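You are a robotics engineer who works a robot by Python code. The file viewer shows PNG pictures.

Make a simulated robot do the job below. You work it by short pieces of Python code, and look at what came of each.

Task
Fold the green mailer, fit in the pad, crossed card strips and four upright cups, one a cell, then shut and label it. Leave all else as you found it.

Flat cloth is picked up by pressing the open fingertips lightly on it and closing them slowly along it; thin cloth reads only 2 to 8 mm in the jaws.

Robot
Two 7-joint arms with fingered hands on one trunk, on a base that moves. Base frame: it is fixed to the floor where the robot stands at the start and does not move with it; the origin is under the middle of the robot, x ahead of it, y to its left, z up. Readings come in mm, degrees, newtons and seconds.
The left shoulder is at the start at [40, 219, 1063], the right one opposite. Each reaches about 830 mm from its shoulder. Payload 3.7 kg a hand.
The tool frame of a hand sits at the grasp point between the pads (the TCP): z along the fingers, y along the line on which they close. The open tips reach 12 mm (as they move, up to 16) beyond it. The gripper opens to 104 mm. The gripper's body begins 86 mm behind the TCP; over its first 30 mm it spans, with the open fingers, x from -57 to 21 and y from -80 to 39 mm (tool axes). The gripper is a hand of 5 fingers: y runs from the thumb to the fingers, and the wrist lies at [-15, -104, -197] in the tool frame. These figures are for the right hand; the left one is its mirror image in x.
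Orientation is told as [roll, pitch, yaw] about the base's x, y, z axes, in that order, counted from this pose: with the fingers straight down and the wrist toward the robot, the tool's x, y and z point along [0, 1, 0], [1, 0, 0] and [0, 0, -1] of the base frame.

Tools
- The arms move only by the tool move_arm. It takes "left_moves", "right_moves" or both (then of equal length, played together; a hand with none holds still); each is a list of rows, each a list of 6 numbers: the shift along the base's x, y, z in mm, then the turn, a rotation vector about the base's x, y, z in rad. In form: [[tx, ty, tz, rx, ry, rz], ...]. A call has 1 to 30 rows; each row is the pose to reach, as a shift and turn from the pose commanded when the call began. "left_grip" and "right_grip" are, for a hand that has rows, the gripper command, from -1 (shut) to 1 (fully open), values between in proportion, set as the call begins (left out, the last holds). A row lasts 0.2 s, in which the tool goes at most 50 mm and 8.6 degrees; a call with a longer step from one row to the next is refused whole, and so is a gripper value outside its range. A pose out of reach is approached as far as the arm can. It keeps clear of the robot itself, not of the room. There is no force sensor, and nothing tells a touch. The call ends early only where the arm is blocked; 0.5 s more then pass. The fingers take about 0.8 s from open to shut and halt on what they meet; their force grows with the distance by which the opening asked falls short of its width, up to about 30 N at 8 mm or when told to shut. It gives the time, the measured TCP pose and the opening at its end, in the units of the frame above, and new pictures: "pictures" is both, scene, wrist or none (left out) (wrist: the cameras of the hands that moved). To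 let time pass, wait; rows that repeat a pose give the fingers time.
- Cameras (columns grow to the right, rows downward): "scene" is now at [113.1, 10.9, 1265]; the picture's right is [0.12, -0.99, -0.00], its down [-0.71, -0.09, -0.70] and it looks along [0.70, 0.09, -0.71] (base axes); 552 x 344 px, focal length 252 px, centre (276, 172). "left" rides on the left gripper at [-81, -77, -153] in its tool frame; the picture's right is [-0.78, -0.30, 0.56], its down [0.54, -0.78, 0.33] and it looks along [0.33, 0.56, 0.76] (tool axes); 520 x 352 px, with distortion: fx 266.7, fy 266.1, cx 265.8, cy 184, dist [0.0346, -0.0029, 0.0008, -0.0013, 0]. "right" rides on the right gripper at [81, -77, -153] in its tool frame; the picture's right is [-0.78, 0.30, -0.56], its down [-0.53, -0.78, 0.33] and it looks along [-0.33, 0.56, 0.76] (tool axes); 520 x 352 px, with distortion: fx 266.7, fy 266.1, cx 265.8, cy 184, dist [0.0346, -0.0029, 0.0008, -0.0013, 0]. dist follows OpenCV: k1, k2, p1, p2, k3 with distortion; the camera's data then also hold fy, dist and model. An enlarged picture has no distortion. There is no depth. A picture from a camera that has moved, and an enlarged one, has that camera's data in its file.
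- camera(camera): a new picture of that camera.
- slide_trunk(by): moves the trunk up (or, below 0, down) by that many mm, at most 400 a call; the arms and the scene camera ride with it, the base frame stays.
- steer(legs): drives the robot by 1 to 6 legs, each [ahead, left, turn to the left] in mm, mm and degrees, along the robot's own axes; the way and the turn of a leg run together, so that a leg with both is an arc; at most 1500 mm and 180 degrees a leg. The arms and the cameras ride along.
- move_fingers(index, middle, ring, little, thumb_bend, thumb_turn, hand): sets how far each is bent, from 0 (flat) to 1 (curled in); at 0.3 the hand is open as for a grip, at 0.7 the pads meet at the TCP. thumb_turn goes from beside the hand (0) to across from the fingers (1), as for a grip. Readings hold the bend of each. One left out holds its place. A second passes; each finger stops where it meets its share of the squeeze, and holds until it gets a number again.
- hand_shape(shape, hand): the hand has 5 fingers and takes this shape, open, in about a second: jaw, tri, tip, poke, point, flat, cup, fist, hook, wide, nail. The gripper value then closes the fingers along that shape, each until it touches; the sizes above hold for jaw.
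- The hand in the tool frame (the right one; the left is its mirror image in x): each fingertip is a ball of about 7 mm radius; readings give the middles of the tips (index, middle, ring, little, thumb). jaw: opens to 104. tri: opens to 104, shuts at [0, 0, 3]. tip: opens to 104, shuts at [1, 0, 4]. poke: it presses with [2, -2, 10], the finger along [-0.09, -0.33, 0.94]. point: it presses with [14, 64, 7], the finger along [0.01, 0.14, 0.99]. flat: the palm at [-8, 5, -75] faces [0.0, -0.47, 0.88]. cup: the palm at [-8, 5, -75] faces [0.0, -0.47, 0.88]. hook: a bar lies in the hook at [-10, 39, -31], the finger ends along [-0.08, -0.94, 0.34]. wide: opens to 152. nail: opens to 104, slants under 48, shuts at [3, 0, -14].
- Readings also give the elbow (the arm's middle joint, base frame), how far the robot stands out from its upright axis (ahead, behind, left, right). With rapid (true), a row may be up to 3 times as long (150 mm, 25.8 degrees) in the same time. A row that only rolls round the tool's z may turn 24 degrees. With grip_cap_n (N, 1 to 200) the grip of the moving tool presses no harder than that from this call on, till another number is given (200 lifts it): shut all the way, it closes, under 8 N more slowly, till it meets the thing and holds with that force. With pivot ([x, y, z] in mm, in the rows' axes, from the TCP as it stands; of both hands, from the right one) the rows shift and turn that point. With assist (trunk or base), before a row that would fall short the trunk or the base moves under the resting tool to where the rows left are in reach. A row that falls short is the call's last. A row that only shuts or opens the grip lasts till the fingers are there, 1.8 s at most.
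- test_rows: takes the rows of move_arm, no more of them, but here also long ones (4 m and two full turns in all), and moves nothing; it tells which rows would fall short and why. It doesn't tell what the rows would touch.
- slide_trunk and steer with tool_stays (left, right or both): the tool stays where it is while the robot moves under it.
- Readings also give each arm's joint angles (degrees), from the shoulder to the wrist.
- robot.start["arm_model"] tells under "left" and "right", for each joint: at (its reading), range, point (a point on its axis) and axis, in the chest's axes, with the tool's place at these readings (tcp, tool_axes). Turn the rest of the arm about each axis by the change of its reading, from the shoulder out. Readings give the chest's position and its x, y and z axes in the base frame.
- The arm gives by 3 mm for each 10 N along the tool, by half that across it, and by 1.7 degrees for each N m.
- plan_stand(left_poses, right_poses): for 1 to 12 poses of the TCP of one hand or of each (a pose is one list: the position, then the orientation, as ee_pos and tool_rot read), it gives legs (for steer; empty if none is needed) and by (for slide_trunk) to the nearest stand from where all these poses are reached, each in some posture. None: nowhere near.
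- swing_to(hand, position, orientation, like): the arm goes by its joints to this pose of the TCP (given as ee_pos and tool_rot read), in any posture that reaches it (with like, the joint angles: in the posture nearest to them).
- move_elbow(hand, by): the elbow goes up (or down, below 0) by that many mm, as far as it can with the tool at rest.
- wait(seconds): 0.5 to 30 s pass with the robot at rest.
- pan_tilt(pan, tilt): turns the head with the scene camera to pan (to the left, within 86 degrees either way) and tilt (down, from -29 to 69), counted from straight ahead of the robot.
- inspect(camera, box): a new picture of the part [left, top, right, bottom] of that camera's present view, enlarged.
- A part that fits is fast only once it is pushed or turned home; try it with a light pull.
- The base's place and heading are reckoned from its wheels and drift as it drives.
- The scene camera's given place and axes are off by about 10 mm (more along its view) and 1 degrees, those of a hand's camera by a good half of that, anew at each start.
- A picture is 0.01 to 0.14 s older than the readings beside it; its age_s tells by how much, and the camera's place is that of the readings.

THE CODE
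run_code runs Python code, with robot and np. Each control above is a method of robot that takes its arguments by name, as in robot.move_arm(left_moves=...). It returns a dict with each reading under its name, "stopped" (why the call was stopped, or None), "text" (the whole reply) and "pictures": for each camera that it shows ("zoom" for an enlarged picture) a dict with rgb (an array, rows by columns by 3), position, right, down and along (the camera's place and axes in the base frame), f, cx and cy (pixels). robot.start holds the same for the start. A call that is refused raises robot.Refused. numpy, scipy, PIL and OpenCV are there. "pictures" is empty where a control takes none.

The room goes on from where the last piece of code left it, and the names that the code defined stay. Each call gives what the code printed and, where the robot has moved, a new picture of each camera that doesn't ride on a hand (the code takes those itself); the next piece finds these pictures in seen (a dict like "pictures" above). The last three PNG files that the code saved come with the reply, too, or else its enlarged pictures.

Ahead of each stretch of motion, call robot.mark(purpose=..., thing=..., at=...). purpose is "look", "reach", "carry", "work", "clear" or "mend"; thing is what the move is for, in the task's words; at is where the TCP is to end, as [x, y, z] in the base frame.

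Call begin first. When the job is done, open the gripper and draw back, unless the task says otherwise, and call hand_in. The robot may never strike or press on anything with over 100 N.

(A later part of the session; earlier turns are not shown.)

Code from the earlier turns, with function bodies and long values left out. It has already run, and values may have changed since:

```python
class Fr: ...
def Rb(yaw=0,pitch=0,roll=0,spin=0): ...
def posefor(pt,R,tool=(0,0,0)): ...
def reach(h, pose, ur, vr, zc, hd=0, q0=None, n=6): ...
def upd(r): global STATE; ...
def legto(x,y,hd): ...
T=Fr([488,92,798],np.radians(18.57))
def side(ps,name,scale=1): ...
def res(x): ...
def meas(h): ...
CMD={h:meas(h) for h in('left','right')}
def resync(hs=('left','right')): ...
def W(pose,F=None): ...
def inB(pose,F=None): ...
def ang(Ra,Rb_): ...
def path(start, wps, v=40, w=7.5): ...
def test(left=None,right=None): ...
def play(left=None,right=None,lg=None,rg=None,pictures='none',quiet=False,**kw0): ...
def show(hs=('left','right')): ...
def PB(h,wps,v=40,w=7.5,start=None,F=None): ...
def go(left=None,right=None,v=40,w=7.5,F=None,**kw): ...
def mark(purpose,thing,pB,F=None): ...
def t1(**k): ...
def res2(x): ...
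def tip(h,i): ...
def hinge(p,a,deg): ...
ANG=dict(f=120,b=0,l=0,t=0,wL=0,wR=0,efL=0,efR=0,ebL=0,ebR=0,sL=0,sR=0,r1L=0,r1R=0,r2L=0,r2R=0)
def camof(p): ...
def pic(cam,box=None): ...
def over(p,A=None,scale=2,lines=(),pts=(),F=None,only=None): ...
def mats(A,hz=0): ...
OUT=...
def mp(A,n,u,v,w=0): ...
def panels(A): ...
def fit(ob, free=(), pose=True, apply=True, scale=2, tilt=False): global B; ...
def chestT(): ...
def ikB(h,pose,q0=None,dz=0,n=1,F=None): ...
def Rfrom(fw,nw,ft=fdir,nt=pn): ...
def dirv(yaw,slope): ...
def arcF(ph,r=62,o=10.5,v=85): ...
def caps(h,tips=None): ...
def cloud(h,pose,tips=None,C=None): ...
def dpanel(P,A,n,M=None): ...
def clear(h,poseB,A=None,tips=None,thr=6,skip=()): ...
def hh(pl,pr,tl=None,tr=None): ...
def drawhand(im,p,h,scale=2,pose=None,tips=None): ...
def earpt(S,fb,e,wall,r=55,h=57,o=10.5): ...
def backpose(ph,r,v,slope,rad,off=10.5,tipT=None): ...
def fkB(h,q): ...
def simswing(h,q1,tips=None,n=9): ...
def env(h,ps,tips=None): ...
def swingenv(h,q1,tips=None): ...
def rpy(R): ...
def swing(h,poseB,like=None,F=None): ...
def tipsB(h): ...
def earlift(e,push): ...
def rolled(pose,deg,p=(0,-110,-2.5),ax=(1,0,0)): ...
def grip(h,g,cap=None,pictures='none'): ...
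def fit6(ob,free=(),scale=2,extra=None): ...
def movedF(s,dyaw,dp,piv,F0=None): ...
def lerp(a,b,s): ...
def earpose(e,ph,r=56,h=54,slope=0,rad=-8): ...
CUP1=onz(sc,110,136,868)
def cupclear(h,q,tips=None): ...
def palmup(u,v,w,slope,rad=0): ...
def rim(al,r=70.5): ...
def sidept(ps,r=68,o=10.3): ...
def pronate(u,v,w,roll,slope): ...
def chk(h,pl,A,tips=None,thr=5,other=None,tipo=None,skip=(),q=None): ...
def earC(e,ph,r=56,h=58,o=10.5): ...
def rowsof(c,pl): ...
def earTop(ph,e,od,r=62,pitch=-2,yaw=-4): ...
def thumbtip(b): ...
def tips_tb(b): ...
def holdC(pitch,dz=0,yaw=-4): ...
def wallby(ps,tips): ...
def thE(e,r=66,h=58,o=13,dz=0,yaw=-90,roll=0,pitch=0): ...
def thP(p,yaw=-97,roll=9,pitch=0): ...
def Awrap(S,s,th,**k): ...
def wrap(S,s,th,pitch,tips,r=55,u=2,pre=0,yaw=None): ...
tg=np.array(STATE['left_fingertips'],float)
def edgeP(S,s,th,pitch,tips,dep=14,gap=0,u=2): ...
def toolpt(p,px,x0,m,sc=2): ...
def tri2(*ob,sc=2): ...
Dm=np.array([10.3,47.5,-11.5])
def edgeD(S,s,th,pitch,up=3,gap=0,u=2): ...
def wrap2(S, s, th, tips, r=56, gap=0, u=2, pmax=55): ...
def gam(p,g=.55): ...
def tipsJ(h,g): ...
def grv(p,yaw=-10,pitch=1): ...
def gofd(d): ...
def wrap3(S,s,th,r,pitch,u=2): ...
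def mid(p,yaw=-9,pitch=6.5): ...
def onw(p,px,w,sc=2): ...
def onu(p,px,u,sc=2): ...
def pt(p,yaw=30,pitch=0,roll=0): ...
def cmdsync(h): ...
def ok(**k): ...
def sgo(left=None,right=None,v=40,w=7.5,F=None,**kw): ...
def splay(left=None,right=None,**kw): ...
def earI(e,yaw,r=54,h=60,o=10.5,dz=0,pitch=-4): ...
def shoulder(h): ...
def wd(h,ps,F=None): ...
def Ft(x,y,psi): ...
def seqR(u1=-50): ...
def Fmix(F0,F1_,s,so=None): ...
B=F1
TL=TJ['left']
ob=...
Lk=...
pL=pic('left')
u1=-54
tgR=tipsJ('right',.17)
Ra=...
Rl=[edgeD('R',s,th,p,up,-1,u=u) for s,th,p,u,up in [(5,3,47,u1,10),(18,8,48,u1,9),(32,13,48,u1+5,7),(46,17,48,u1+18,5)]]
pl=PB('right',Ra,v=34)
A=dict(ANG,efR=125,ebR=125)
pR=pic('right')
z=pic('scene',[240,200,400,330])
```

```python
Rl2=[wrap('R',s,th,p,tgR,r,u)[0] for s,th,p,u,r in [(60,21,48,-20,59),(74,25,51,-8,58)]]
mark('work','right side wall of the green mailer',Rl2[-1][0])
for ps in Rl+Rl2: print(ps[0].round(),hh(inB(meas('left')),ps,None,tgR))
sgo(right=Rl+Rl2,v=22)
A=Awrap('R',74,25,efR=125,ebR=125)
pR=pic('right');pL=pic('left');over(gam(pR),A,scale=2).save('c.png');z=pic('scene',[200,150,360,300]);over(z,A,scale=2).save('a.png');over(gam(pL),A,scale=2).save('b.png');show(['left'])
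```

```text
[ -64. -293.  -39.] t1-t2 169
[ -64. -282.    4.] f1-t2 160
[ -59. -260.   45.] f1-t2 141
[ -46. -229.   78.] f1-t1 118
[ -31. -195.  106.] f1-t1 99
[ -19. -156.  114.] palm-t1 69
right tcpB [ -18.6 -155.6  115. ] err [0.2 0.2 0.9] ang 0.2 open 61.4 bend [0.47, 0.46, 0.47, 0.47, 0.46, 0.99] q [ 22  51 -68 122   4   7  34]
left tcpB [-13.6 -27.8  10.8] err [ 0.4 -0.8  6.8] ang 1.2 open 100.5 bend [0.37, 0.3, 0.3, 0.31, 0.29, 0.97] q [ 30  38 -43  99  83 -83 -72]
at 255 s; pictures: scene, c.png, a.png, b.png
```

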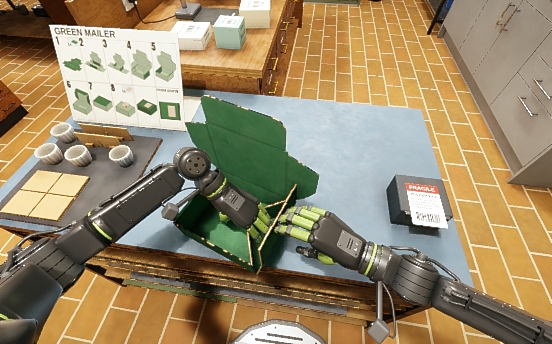

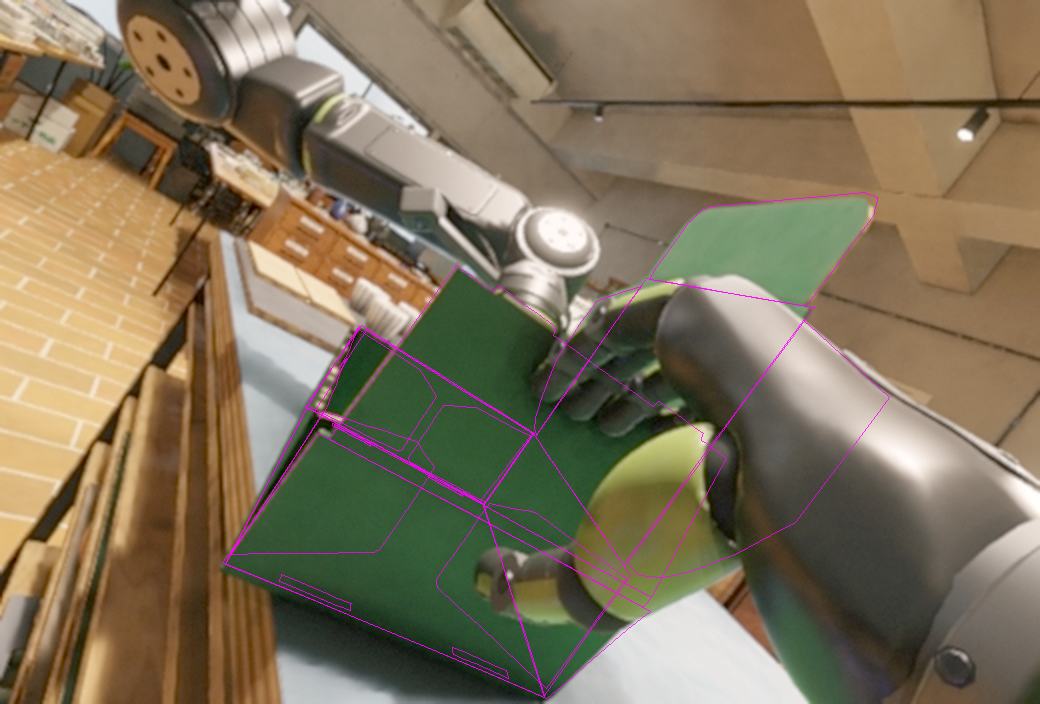

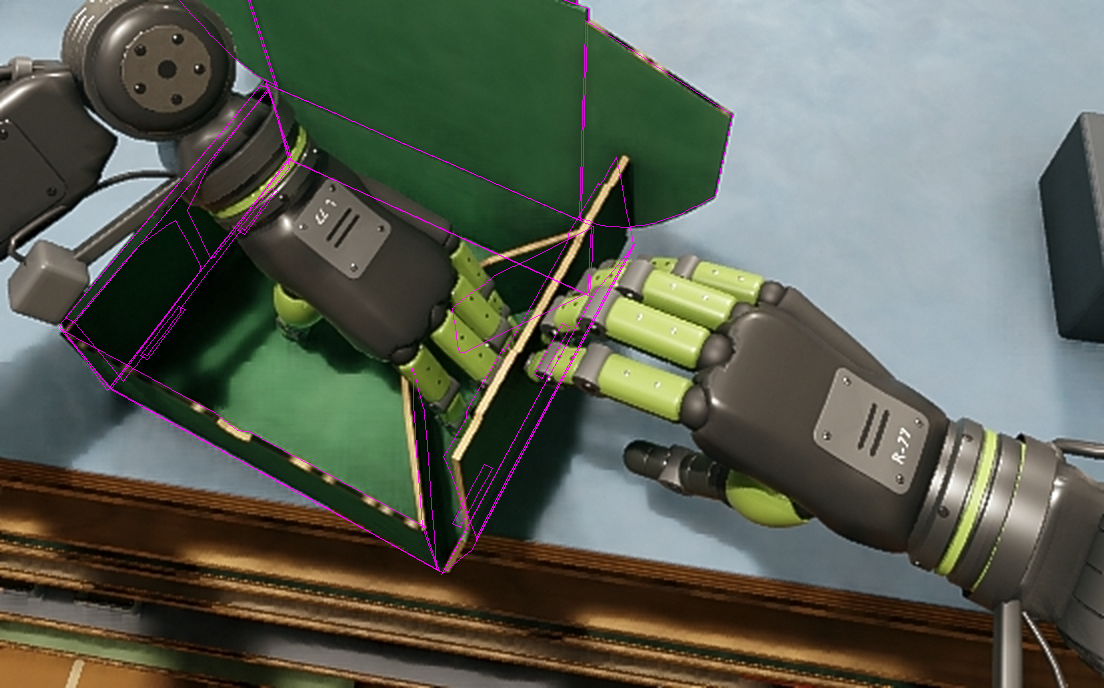

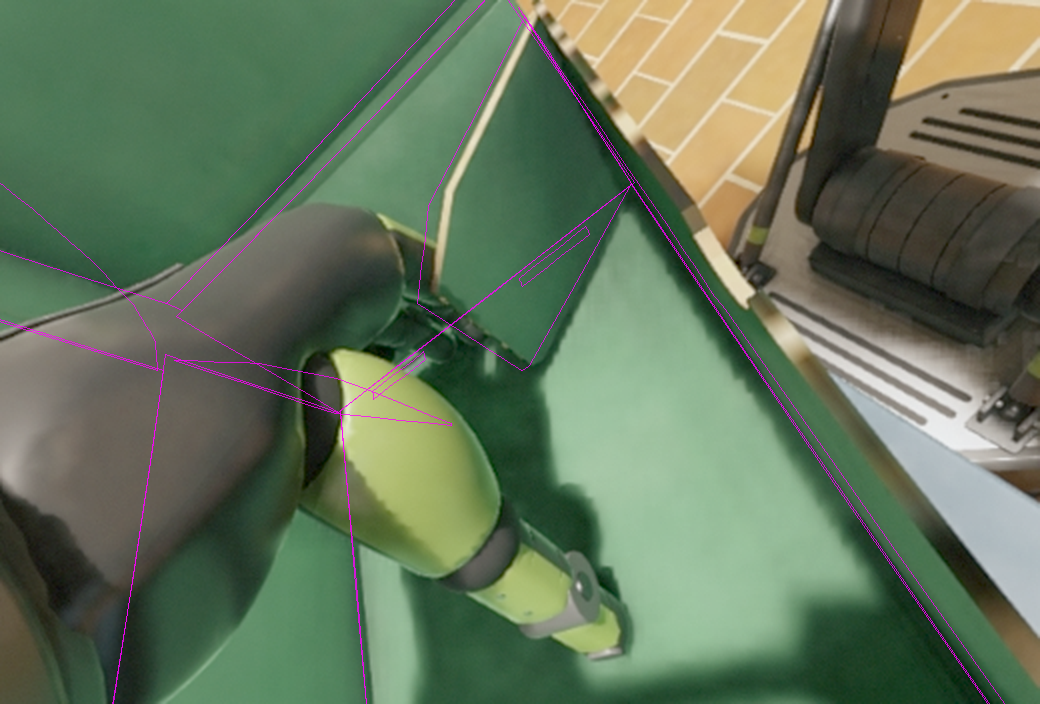

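```python
Ru=wrap('R',87,32,54,tgR,57,2)[0]
c=inB(CMD['left']);pv=c[0]+c[1]@TL[4]
def pit(p,dv=0,dw=0): return posefor(pv+[0,dv,dw],Rb(-90,p),TL[4])
Lx=[pit(8,0,1),pit(20,0,1.5),pit(34,0,2),pit(26,14,16)]
Ly=[(np.array([-11,22,45.]),Rb(-90,10)),(np.array([-11,46,22.]),Rb(-90,0),20),(np.array([-11,46,4.]),Rb(-90,0),8)]
A=Awrap('R',87,32,efR=90,ebR=90)
for ps in Lx: print(ps[0].round(),clear('left',ps,A,TL,6),(ps[0]+ps[1]@TL[1]).round(),hh(ps,Ru,TL,tgR))
for ps in Ly: print(ps[0].round(),clear('left',ps,A,tg,6),(ps[0]+ps[1]@tg[4]).round())
print(ok(left=PB('left',Lx+Ly)))
for s,th,r,pm in [(90,90,56,30),(90,130,58,18)]:
    ps=wrap2('R',s,th,tgR,r,0,4,pm)[0];print(hh(Ly[-1],ps,tg,tgR),clear('left',Ly[-1],Awrap('R',s,th),tg,20))
```

```text
[-14. -26.  13.] ['base-t4 -5', 'table-t4 -2'] [ -3. -85.  17.] palm-t1 42
[-14. -23.  26.] ['base-t4 -4', 'table-t4 -2'] [ -3. -80.  42.] f1-t1 46
[-14. -16.  39.] ['base-t4 -4', 'sideL-wrist -0', 'rollL-wrist -3', 'inL-wrist -0', 'table-t4 -1'] [ -3. -67.  68.] f1-t1 47
[-14.  -6.  46.] [] [ -3. -61.  68.] f1-t1 46
[-11.  22.  45.] [] [-12.  59.  36.]
[-11.  46.  22.] ['efL-t4 2', 'efL-th -1', 'sideL-t4 4', 'sideL-th 2', 'rollL-th 4', 'inL-t4 -4', 'inL-th -7'] [-12.  84.  20.]
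[-11.  46.   4.] ['base-t0 -8', 'base-t1 -7', 'base-t2 -4', 'base-t4 -6', 'efL-t4 2', 'efL-th -1', 'sideL-t4 4', 'sideL-th 2', 'inL-t4 -4', 'inL-th -7', 'table-t0 -5', 'table-t1 -5', 'table-t2 -1', 'table-t4 -3'] [-12.  84.   2.]
True
f1-t1 42 ['base-f0 7', 'base-f1 8', 'base-f2 11', 'base-t0 -8', 'base-t1 -7', 'base-t2 -4', 'base-t3 8', 'base-t4 -6', 'base-th 10', 'efL-t4 2', 'efL-th -1', 'ebL-t4 11', 'ebL-th 9', 'sideL-t4 4', 'sideL-th 2', 'sideL-wrist 18', 'rollL-th 9', 'rollL-wrist 15', 'inL-t4 -4', 'inL-th -7', 'inL-wrist 18', 'table-f0 10', 'table-f1 11', 'table-f2 14', 'table-t0 -5', 'table-t1 -5', 'table-t2 -1', 'table-t3 11', 'table-t4 -3', 'table-th 12']
f1-t1 29 ['base-f0 7', 'base-f1 8', 'base-f2 11', 'base-t0 -8', 'base-t1 -7', 'base-t2 -4', 'base-t3 8', 'base-t4 -6', 'base-th 10', 'efL-t4 2', 'efL-th -1', 'ebL-t4 11', 'ebL-th 9', 'sideL-t4 4', 'sideL-th 2', 'sideL-wrist 18', 'rollL-th 9', 'rollL-wrist 15', 'inL-t4 -4', 'inL-th -7', 'inL-wrist 18', 'table-f0 10', 'table-f1 11', 'table-f2 14', 'table-t0 -5', 'table-t1 -5', 'table-t2 -1', 'table-t3 11', 'table-t4 -3', 'table-th 12']
at 255 s; pictures: scene
```

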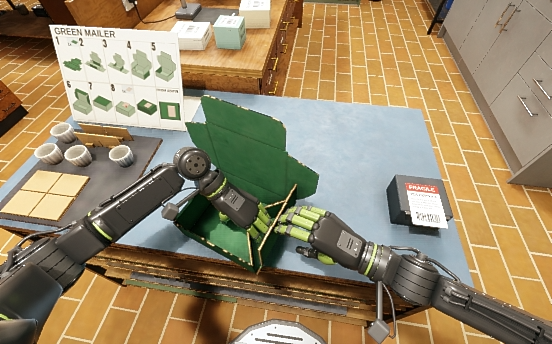

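```python
Lx=[pit(8,0,1),pit(19,0,1.5),pit(28,0,3),pit(28,3,16),pit(22,14,28)]
Ly=[(np.array([-11,25,42.]),Rb(-90,8)),(np.array([-11,43,20.]),Rb(-90,0),22),(np.array([-11,43,4.]),Rb(-90,0),8)]
tn=tipsJ('left',-.25)
for ps in Lx: print(ps[0].round(),clear('left',ps,A,TL,5),(ps[0]+ps[1]@TL[1]).round())
print(clear('left',Ly[1],A,tn,8))
mark('work','right side wall of the green mailer',Ru[0])
sgo(right=[Ru],v=20)
mark('clear','right ears of the green mailer',Lx[-1][0])
sgo(left=Lx,v=25)
mark('work','base of the green mailer',Ly[-1][0])
sgo(left=Ly,v=30,lg=-.25)
A=Awrap('R',87,32,efR=89,ebR=89)
pR=pic('right');pL=pic('left');over(gam(pR),A,scale=2).save('c.png');z=pic('scene',[180,150,340,300]);over(z,A,scale=2).save('a.png');over(gam(pL),A,scale=2).save('b.png');show()
```

```text
[-14. -26.  13.] ['base-t4 -5', 'table-t4 -2'] [ -3. -85.  17.]
[-14. -23.  25.] ['base-t4 -4', 'table-t4 -2'] [ -3. -80.  40.]
[-14. -19.  35.] ['base-t4 -3', 'table-t4 -0'] [ -3. -73.  59.]
[-14. -16.  48.] [] [ -3. -70.  72.]
[-14.  -8.  54.] [] [ -3. -64.  72.]
['inL-t4 7', 'inL-th 5']
right tcpB [  -8.7 -116.5  110.8] err [ 0.  -1.2 -0.4] ang 0.5 open 61.7 bend [0.47, 0.47, 0.47, 0.47, 0.46, 0.99] q [ 24  43 -68 115   4   9  34]
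left tcpB [-15.1  -7.2  54.6] err [-1.1  0.6  0.6] ang 0.3 open 100.8 bend [0.32, 0.3, 0.3, 0.32, 0.3, 0.97] q [ 27  40 -33  89 105 -88 -85]
left tcpB [-9.9 44.7 11.8] err [1.1 1.7 7.8] ang 0.5 open 35.6 bend [0.59, 0.56, 0.54, 0.58, 0.59, 1.0] q [ 31  42 -40  91  87 -86 -82]
left tcpB [-9.9 44.7 11.8] err [1.1 1.7 7.8] ang 0.5 open 35.6 bend [0.59, 0.56, 0.54, 0.58, 0.59, 1.0] q [ 31  42 -40  91  87 -86 -82]
right tcpB [  -8.7 -117.1  111.5] err [ 0.  -1.8  0.3] ang 0.6 open 60.8 bend [0.47, 0.47, 0.46, 0.47, 0.46, 0.99] q [ 24  43 -68 115   4   9  34]
at 261 s; pictures: scene, c.png, a.png, b.png
```

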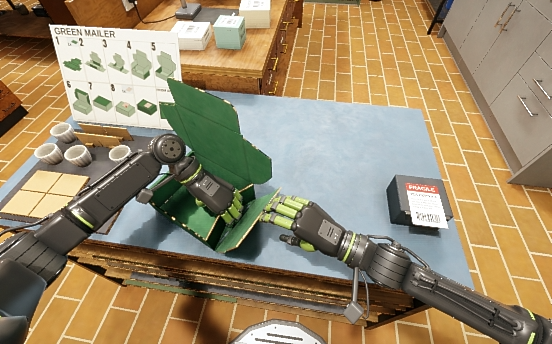

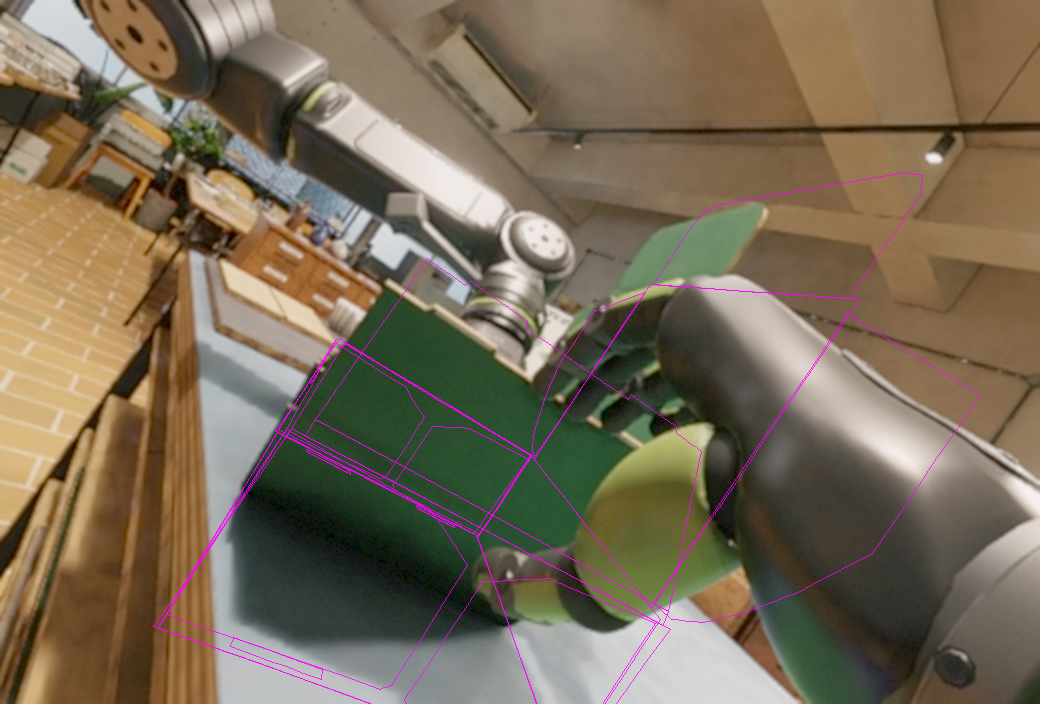

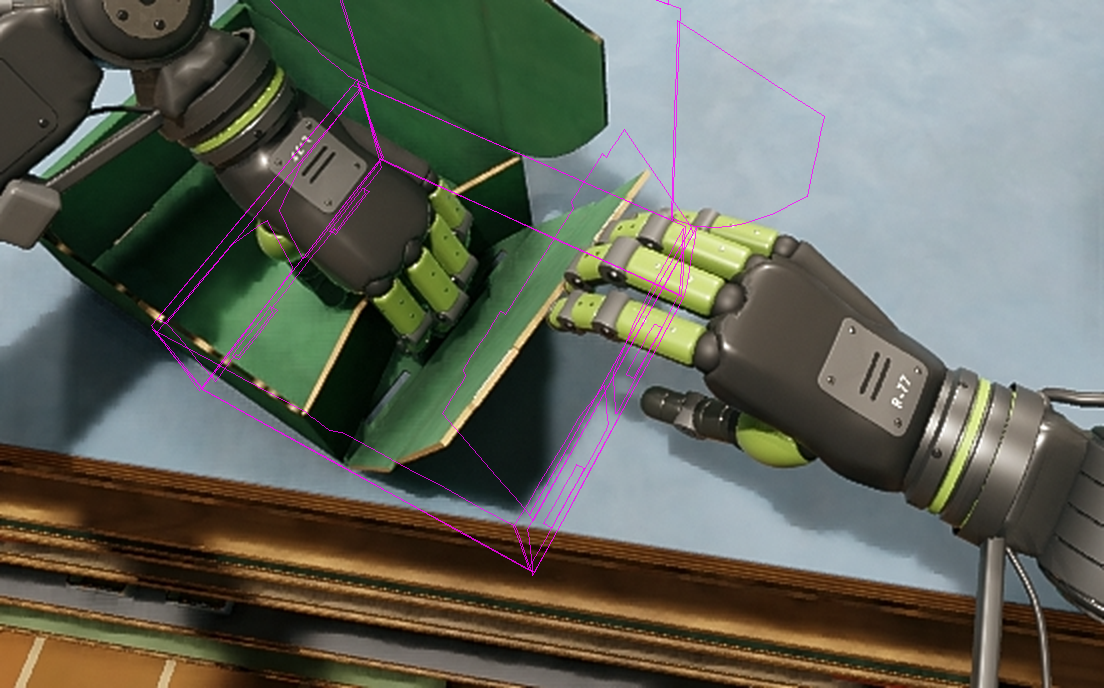

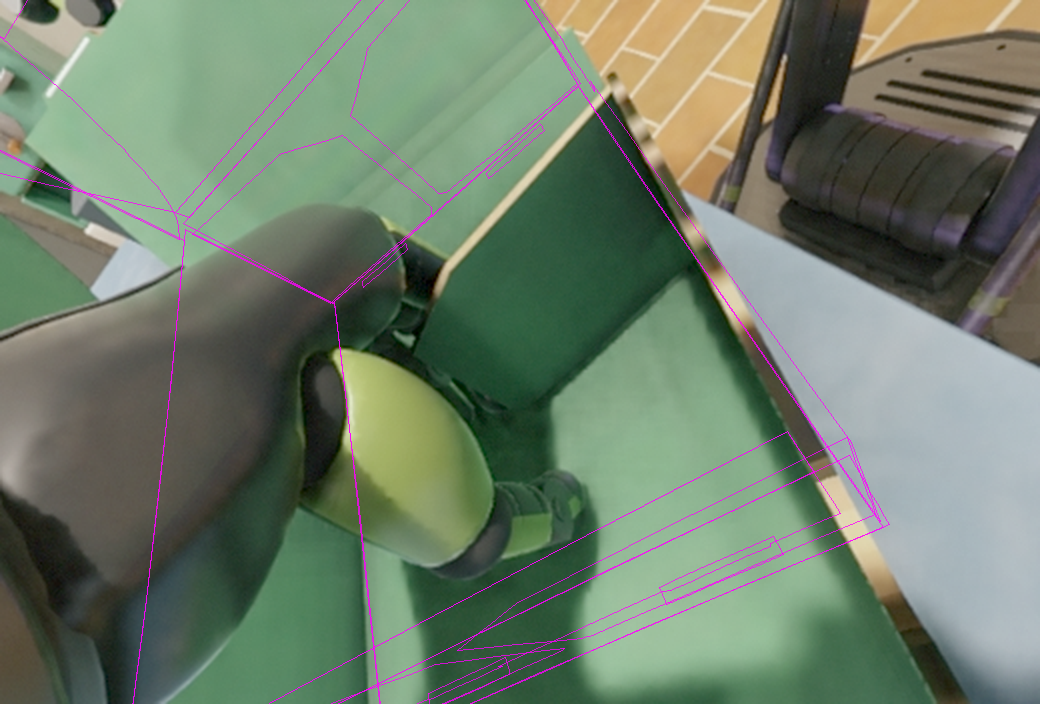

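```python
pS=pic('scene')
B=Fr(B(np.array([0,105,0.])),B.th);ANG.update(Awrap('R',48,10,efR=115,ebR=120))
ob=[(z,'base',(-87,-106,-1),(349,461)),(z,'front',(-164.3,-104,-1.4),(305,412)),(z,'wingR',(237.5,-165),(607,124)),(z,'wingR',(300,-165),(603,38)),(z,'base',(86,-106),(530,227)),(z,'ebR',(162,-103.7,-1.4),(520,157)),(z,'inR',(-80,-267.7,-1.4),(446,444)),(z,'inR',(80,-267.7,-1.4),(647,172)),(z,'sideR',(-87.5,-185.5),(392,468)),
(pL,'front',(-164.3,-104,-1.4),(612,77)),(pL,'sideR',(-87.5,-185.5),(574,31)),(pL,'inR',(80,-267.7),(25,141)),(pL,'efR',(-89.3,-185),(540,408)),(pR,'inR',(-80,-267.7,-1.4),(387,283)),(pR,'base',(-87,-106,-1),(243,490))]
fit(ob,free=('sR','r2R','efR'))
print(T.inv(B.o),np.degrees(B.th-T.th));show();print(tipsB('left'),tipsB('right'))
over(pS,ANG,scale=2).save('a.png');over(gam(pL),ANG,scale=2).save('b.png')
z2=pic('scene',[90,100,230,240]);over(z2,ANG,scale=2,only=['base','sideL','wingL']).save('c.png')
print([T.inv(B(np.array(p,float))).round() for p in [(-88,108,0),(88,108,0),(86,165,0)]],T.inv(CUP1))
```

```text
shift [7.2 3.9] turn -4.62 {'sR': np.float64(54.1), 'r2R': np.float64(2.9), 'efR': np.float64(107.6)} res [4.9 2.6 1.3 1.7 1.4 2.  2.9 1.4 3.5 4.7 3.2 1.9 7.5 1.6 1.8]
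[137.98   2.75   4.38] -24.73497278394889
left tcpB [-11.9 -65.3  11.8] err [1.  1.8 7.8] ang 0.5 open 35.6 bend [0.59, 0.56, 0.54, 0.58, 0.59, 1.0] q [ 31  42 -40  91  87 -86 -82]
right tcpB [   2.3 -226.5  111.5] err [ 0.2 -1.8  0.3] ang 0.6 open 60.8 bend [0.47, 0.47, 0.46, 0.47, 0.46, 0.99] q [ 24  43 -68 115   4   9  34]
[[-16.1 -88.1   8.1]
 [  1.5 -91.6   8.8]
 [ 18.8 -91.7  11.8]
 [ 30.9 -88.   25.6]
 [-14.3 -45.8   9.6]] [[  -6.4 -202.   139.5]
 [  11.4 -200.8  139.4]
 [  27.8 -201.9  142.6]
 [  44.5 -210.6  151. ]
 [   4.2 -245.1   78.9]]
[array([103., 138.,   4.]), array([263.,  64.,   4.]), array([285., 117.,   4.])] [247.15 270.76  70.  ]
at 261 s; pictures: a.png, b.png, c.png
```

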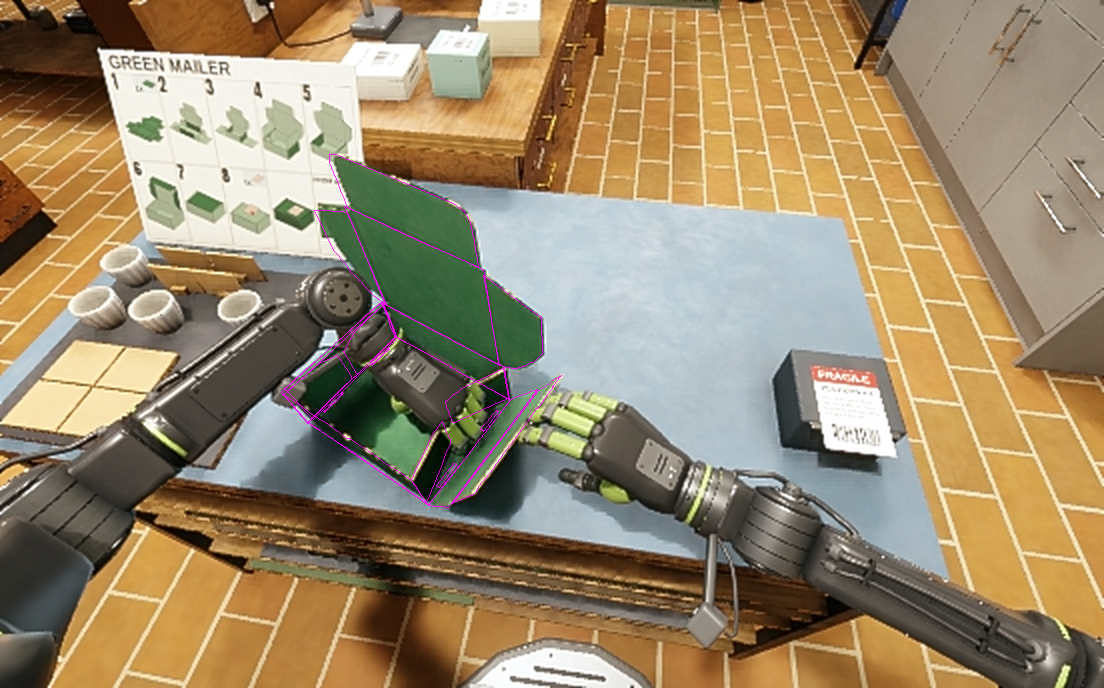

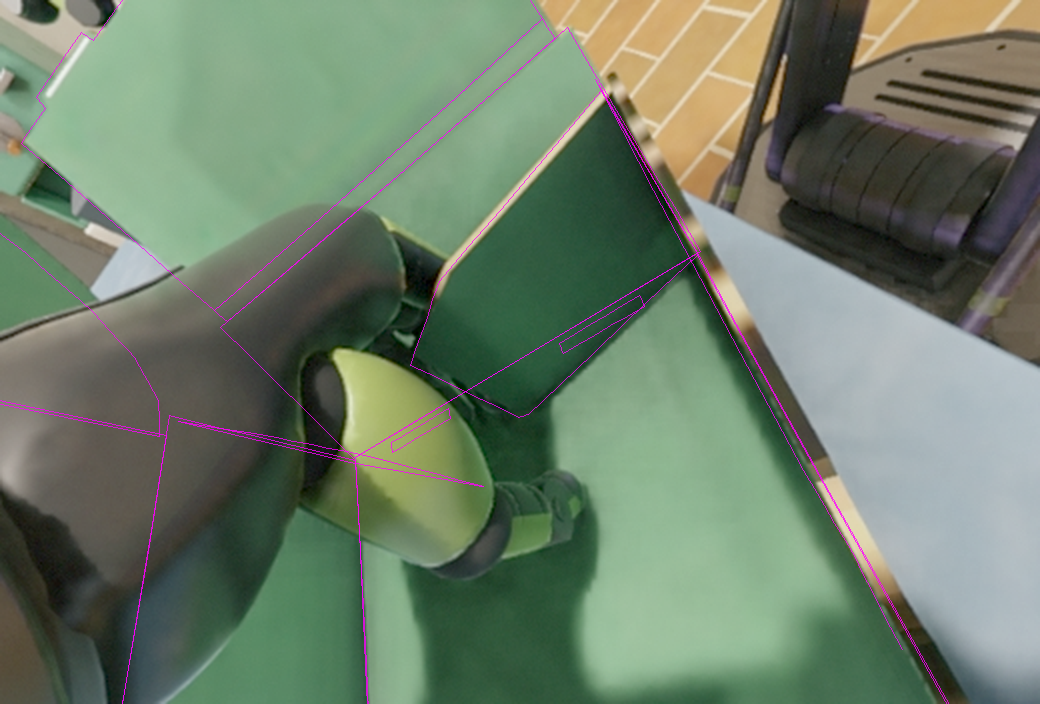

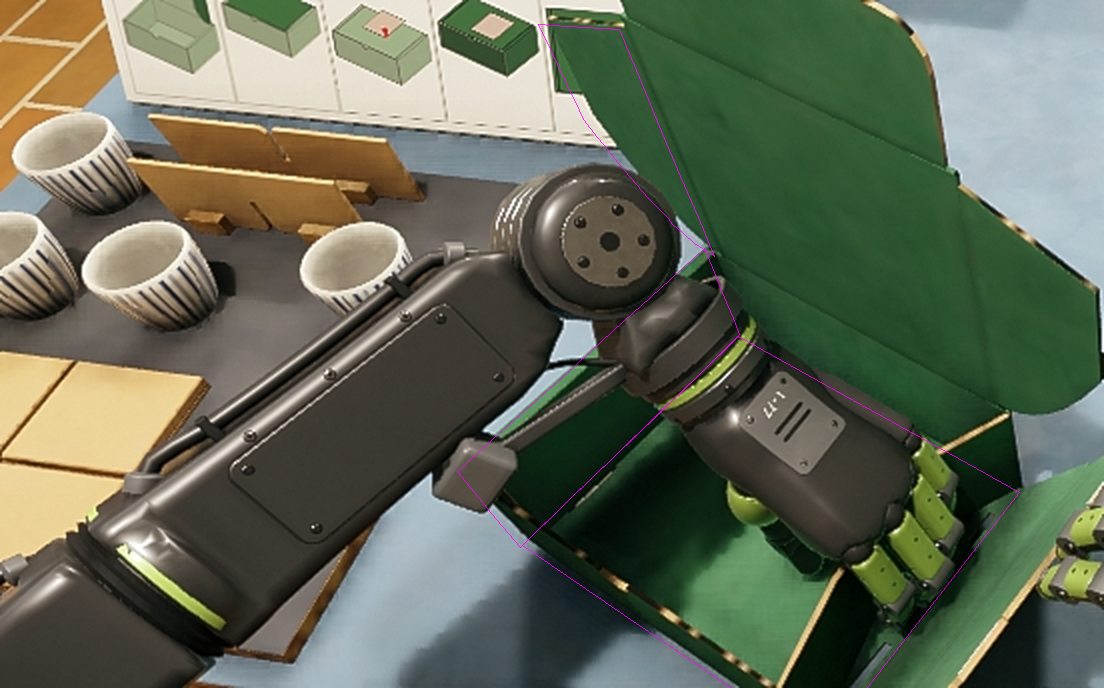

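```python
c=inB(CMD['left']);pv=c[0]+c[1]@tn[4];print(pv)
def pit2(p,g,dv=0,dw=0): return posefor(pv+[0,dv,dw],Rb(-88,p),tipsJ('left',g)[4])
A=Awrap('R',54,5,efR=86,ebR=88)
for p,g in [(10,-.25),(22,.1),(27,.42)]:
    ps=pit2(p,g,0,2);t=tipsJ('left',g);print(ps[0].round(),(ps[0]+ps[1]@t[1]).round(),clear('left',ps,A,t,6))
mark('mend','right ears of the green mailer',pit2(27,.42)[0])
sgo(left=[pit2(12,-.25,0,2)],v=20)
sgo(left=[pit2(22,.1,0,2)],v=30,w=8.4,lg=.1)
sgo(left=[pit2(27,.42,0,2)],v=30,lg=.42);print(tipsB('left'))
pR=pic('right');pL=pic('left');z=pic('scene',[170,150,310,270]);over(z,A,scale=2).save('a.png');over(gam(pL),A,scale=2).save('b.png')
```

```text
[-15.11 -39.98   1.26]
[-14. -66.  11.] [ -2. -93.  11.] ['base-t0 4', 'base-t1 4', 'base-t4 -4', 'efR-f0 -2', 'efR-f1 -3', 'efR-t0 5', 'efR-t1 5', 'ebR-f1 -3', 'ebR-f2 -5', 'ebR-f3 3', 'ebR-t1 4', 'ebR-t2 3', 'table-t4 -2']
[-14. -73.  19.] [  -2. -107.   29.] ['base-t4 -4', 'base-th 6', 'efR-f0 -4', 'efR-f1 -4', 'efR-t0 -6', 'efR-t1 -3', 'ebR-f1 -3', 'ebR-f2 -6', 'ebR-f3 2', 'ebR-t1 -2', 'ebR-t2 -7', 'ebR-t3 -0', 'table-t4 -2']
[-14. -78.  26.] [  -1. -119.   42.] ['base-t4 -4', 'efR-f0 -8', 'efR-f1 -4', 'efR-t0 -6', 'efR-t1 -2', 'ebR-f1 -1', 'ebR-f2 -6', 'ebR-f3 -4', 'ebR-t1 0', 'ebR-t2 -4', 'ebR-t3 -8', 'table-t4 -2']
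left tcpB [-13.5 -65.9  13.6] err [0.6 0.2 2. ] ang 0.2 open 31.5 bend [0.61, 0.6, 0.59, 0.57, 0.61, 1.0] q [ 31  40 -37  82  98 -91 -92]
left tcpB [-12.9 -72.4  26.5] err [0.9 0.2 7.3] ang 0.5 open 62.5 bend [0.48, 0.48, 0.48, 0.48, 0.41, 1.0] q [ 31  39 -34  76 105 -94 -96]
left tcpB [-14.  -79.4  28.8] err [-0.3 -1.   3.2] ang 0.5 open 64.8 bend [0.42, 0.43, 0.42, 0.43, 0.48, 1.0] q [ 30  37 -33  73 109 -96 -98]
[[ -18.6 -119.9   45.3]
 [  -0.8 -119.7   45.4]
 [  14.5 -117.1   49.2]
 [  28.9 -111.    61. ]
 [ -14.8  -48.5    9.6]]
at 264 s; pictures: scene, a.png, b.png
```

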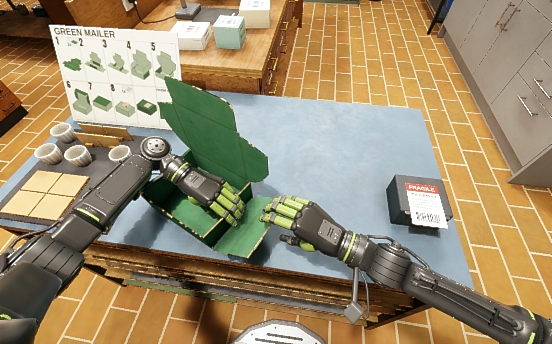

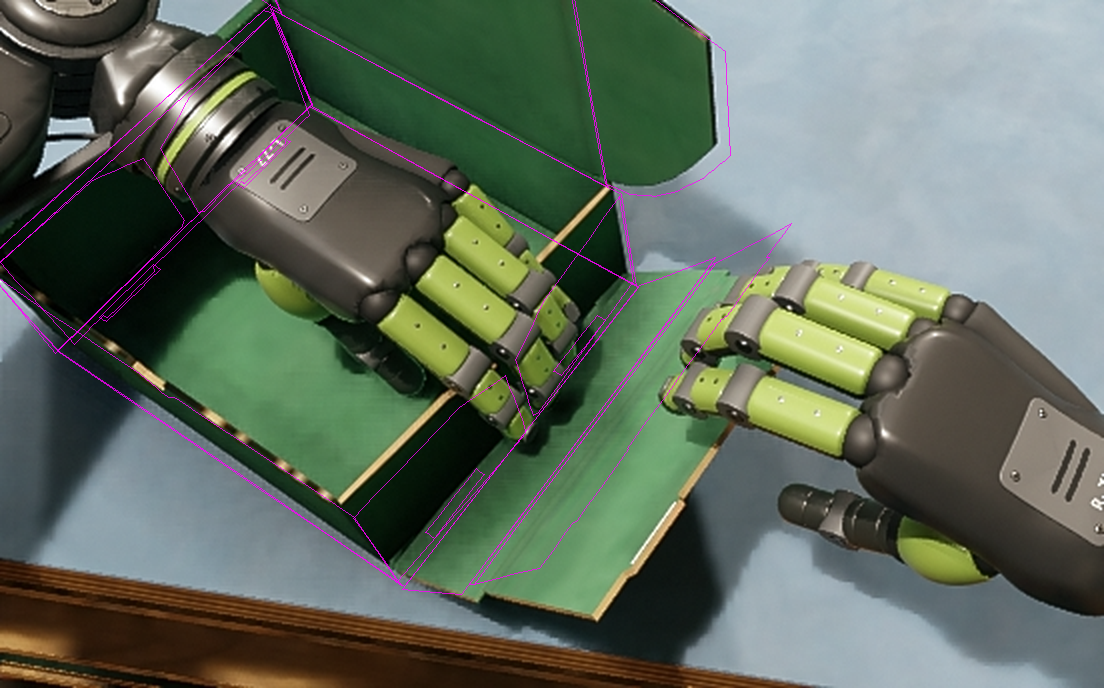

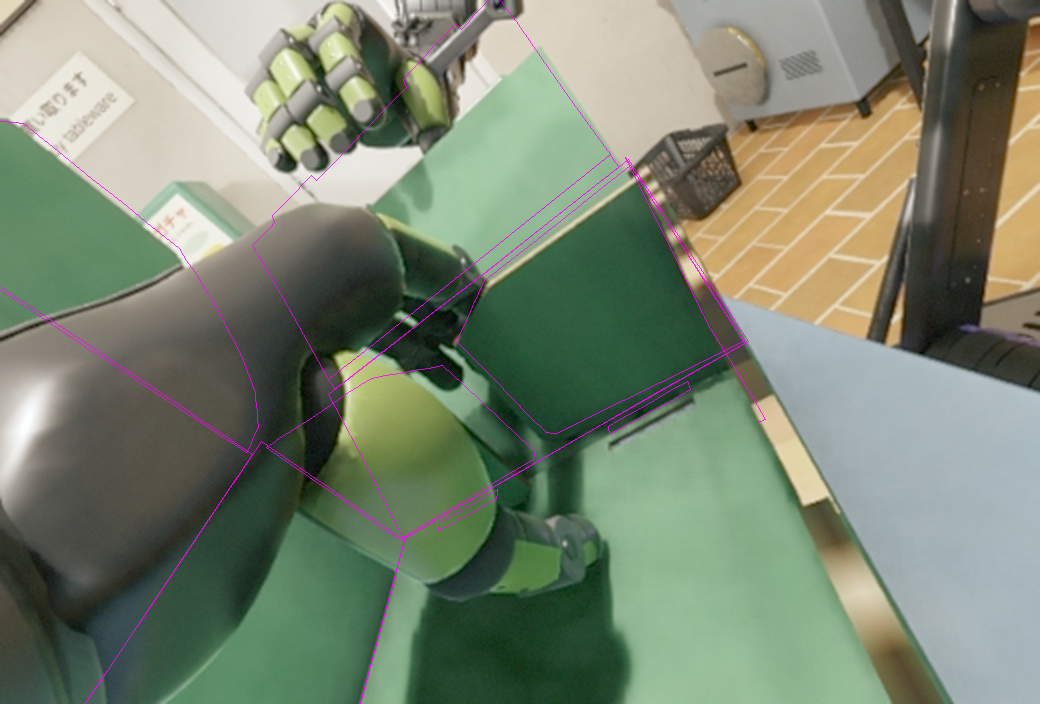

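```python
import inspect as _i
print(OUT, Dm)
ANG.update(sR=32,r1R=3,r2R=0,efR=92,ebR=92)
Sa=pic('scene');La=pic('left');Ra=pic('right')
over(Sa,ANG).save('a.png');over(La,ANG).save('b.png');over(Ra,ANG).save('c.png')
show()
```

```text
{'base': [(-86, -106.5), (-86, 106.5), (86, 106.5), (86, -106.5)], 'front': [(-86.3, -105), (-86.3, 105), (-164.3, 105), (-164.3, 10.5), (-154, 0), (-164.3, -10.5), (-164.3, -105)], 'back': [(86.3, -105), (86.3, 105), (165, 105), (165, -105)], 'lid': [(165, -97.5), (165, 97.5), (333, 97.5), (333, -97.5)], 'tuck': [(333, -92), (333, 92), (390, 92), (401, 86), (405, 75), (405, -75), (401, -86), (390, -92)], 'wingL': [(167, 96.5), (169, 110), (178, 124), (192, 137), (212, 151), (237.5, 165), (300, 165), (325, 96.5)], 'efL': [(-89.3, 103.7), (-89.3, 183), (-92, 186), (-146, 186), (-158.7, 161.6), (-162, 103.7)], 'ebL': [(89.3, 103.7), (89.3, 183), (92, 186), (146, 186), (158.7, 161.6), (162, 103.7)], 'sideL': [(-87.5, 106.5), (-87.5, 185.5), (87.5, 185.5), (87.5, 106.5)], 'rollL': [(-83, 185.5), (-83, 191.5), (83, 191.5), (83, 185.5)], 'inL': [(-83, 191.5), (-80, 267.7), (-62, 267.7), (-61, 271), (-31, 271), (-30, 267.7), (30, 267.7), (31, 271), (61, 271), (62, 267.7), (80, 267.7), (83, 191.5)], 'wingR': [(167, -96.5), (169, -110), (178, -124), (192, -137), (212, -151), (237.5, -165), (300, -165), (325, -96.5)], 'efR': [(-89.3, -103.7), (-89.3, -183), (-92, -186), (-146, -186), (-158.7, -161.6), (-162, -103.7)], 'ebR': [(89.3, -103.7), (89.3, -183), (92, -186), (146, -186), (158.7, -161.6), (162, -103.7)], 'sideR': [(-87.5, -106.5), (-87.5, -185.5), (87.5, -185.5), (87.5, -106.5)], 'rollR': [(-83, -185.5), (-83, -191.5), (83, -191.5), (83, -185.5)], 'inR': [(-83, -191.5), (-80, -267.7), (-62, -267.7), (-61, -271), (-31, -271), (-30, -267.7),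 (30, -267.7), (31, -271), (61, -271), (62, -267.7), (80, -267.7), (83, -191.5)]} [ 10.3  47.5 -11.5]
left tcpB [-14.  -79.4  28.8] err [-0.3 -1.   3.2] ang 0.5 open 64.8 bend [0.42, 0.43, 0.42, 0.43, 0.48, 1.0] q [ 30  37 -33  73 109 -96 -98]
right tcpB [   0.5 -224.1  110.9] err [-1.7  0.6 -0.3] ang 0.5 open 60.9 bend [0.47, 0.46, 0.46, 0.47, 0.46, 0.99] q [ 24  43 -68 115   4   9  34]
at 264 s; pictures: a.png, b.png, c.png
```

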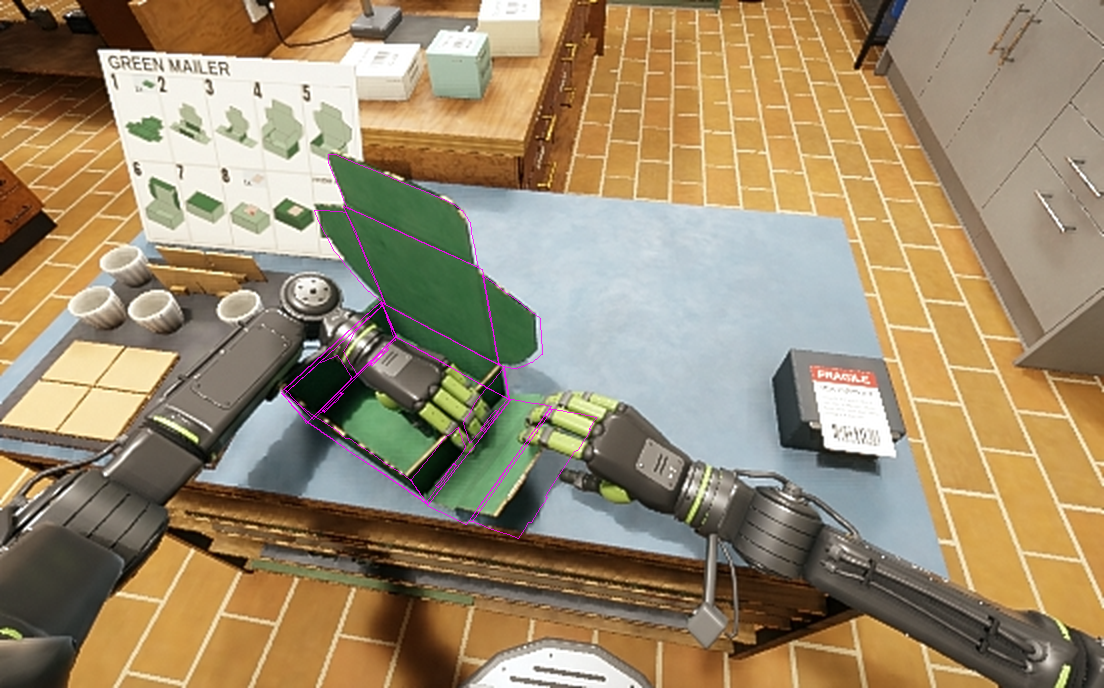

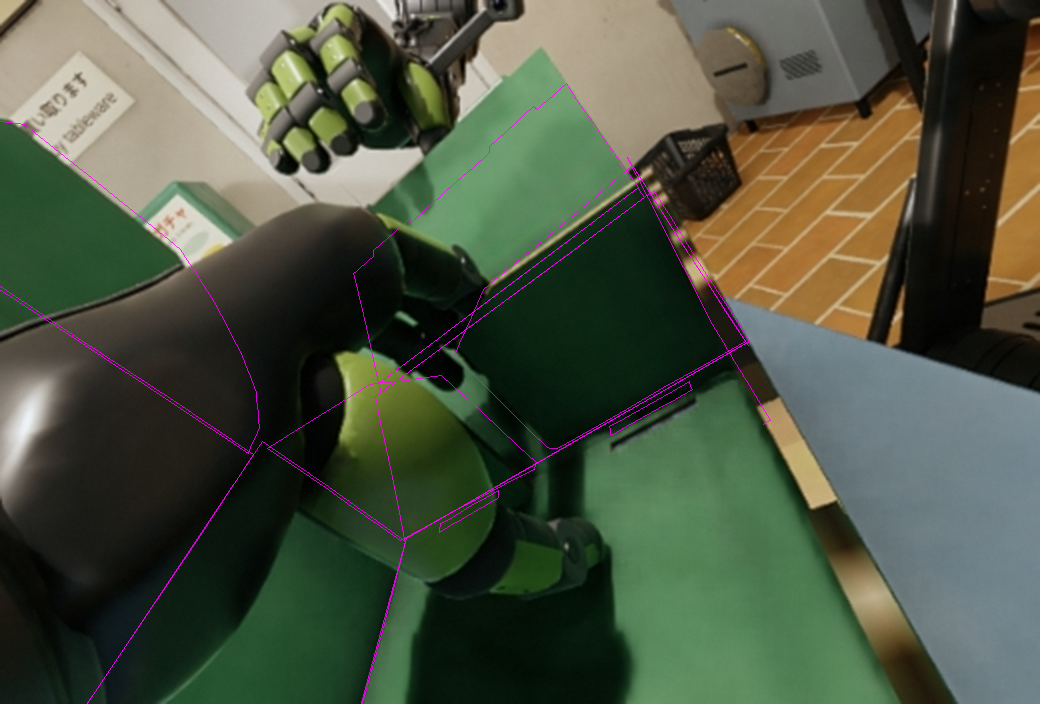

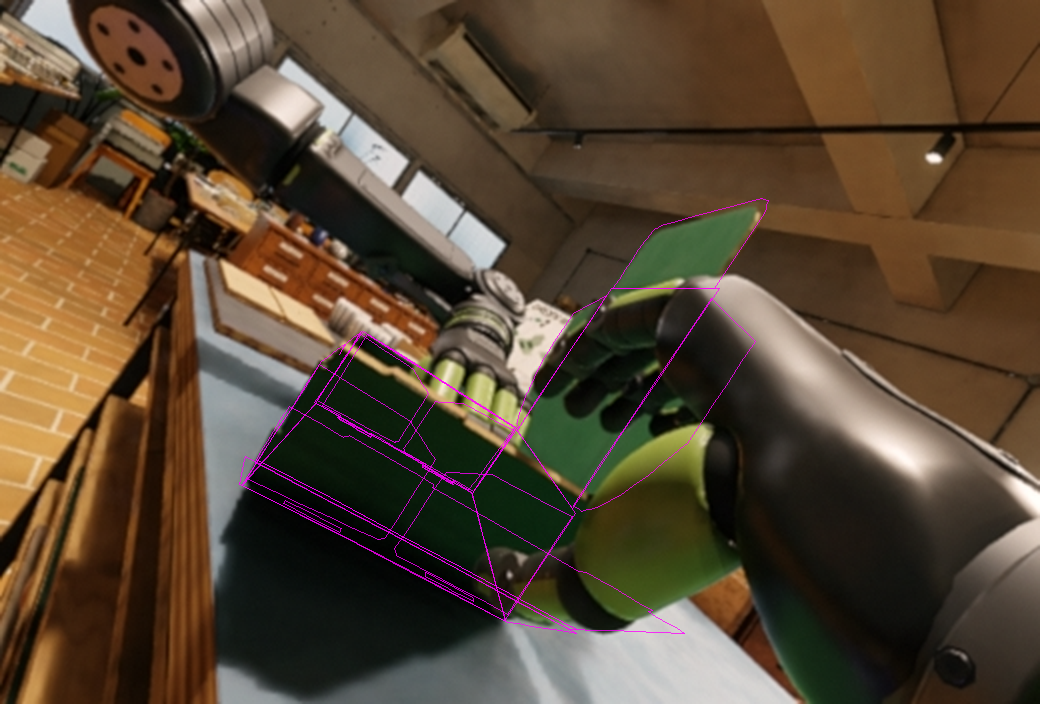

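```python
Sz=pic('scene',[175,170,315,280]);Rz=pic('right',[100,140,320,320])
over(Sz,None).save('a.png');over(gam(Rz,0.6),None).save('b.png');over(gam(La,.7),None).save('c.png')
print(Sz['rgb'].shape,Rz['rgb'].shape)
```

```text
(344, 552, 3) (353, 520, 3)
at 264 s; pictures: a.png, b.png, c.png
```

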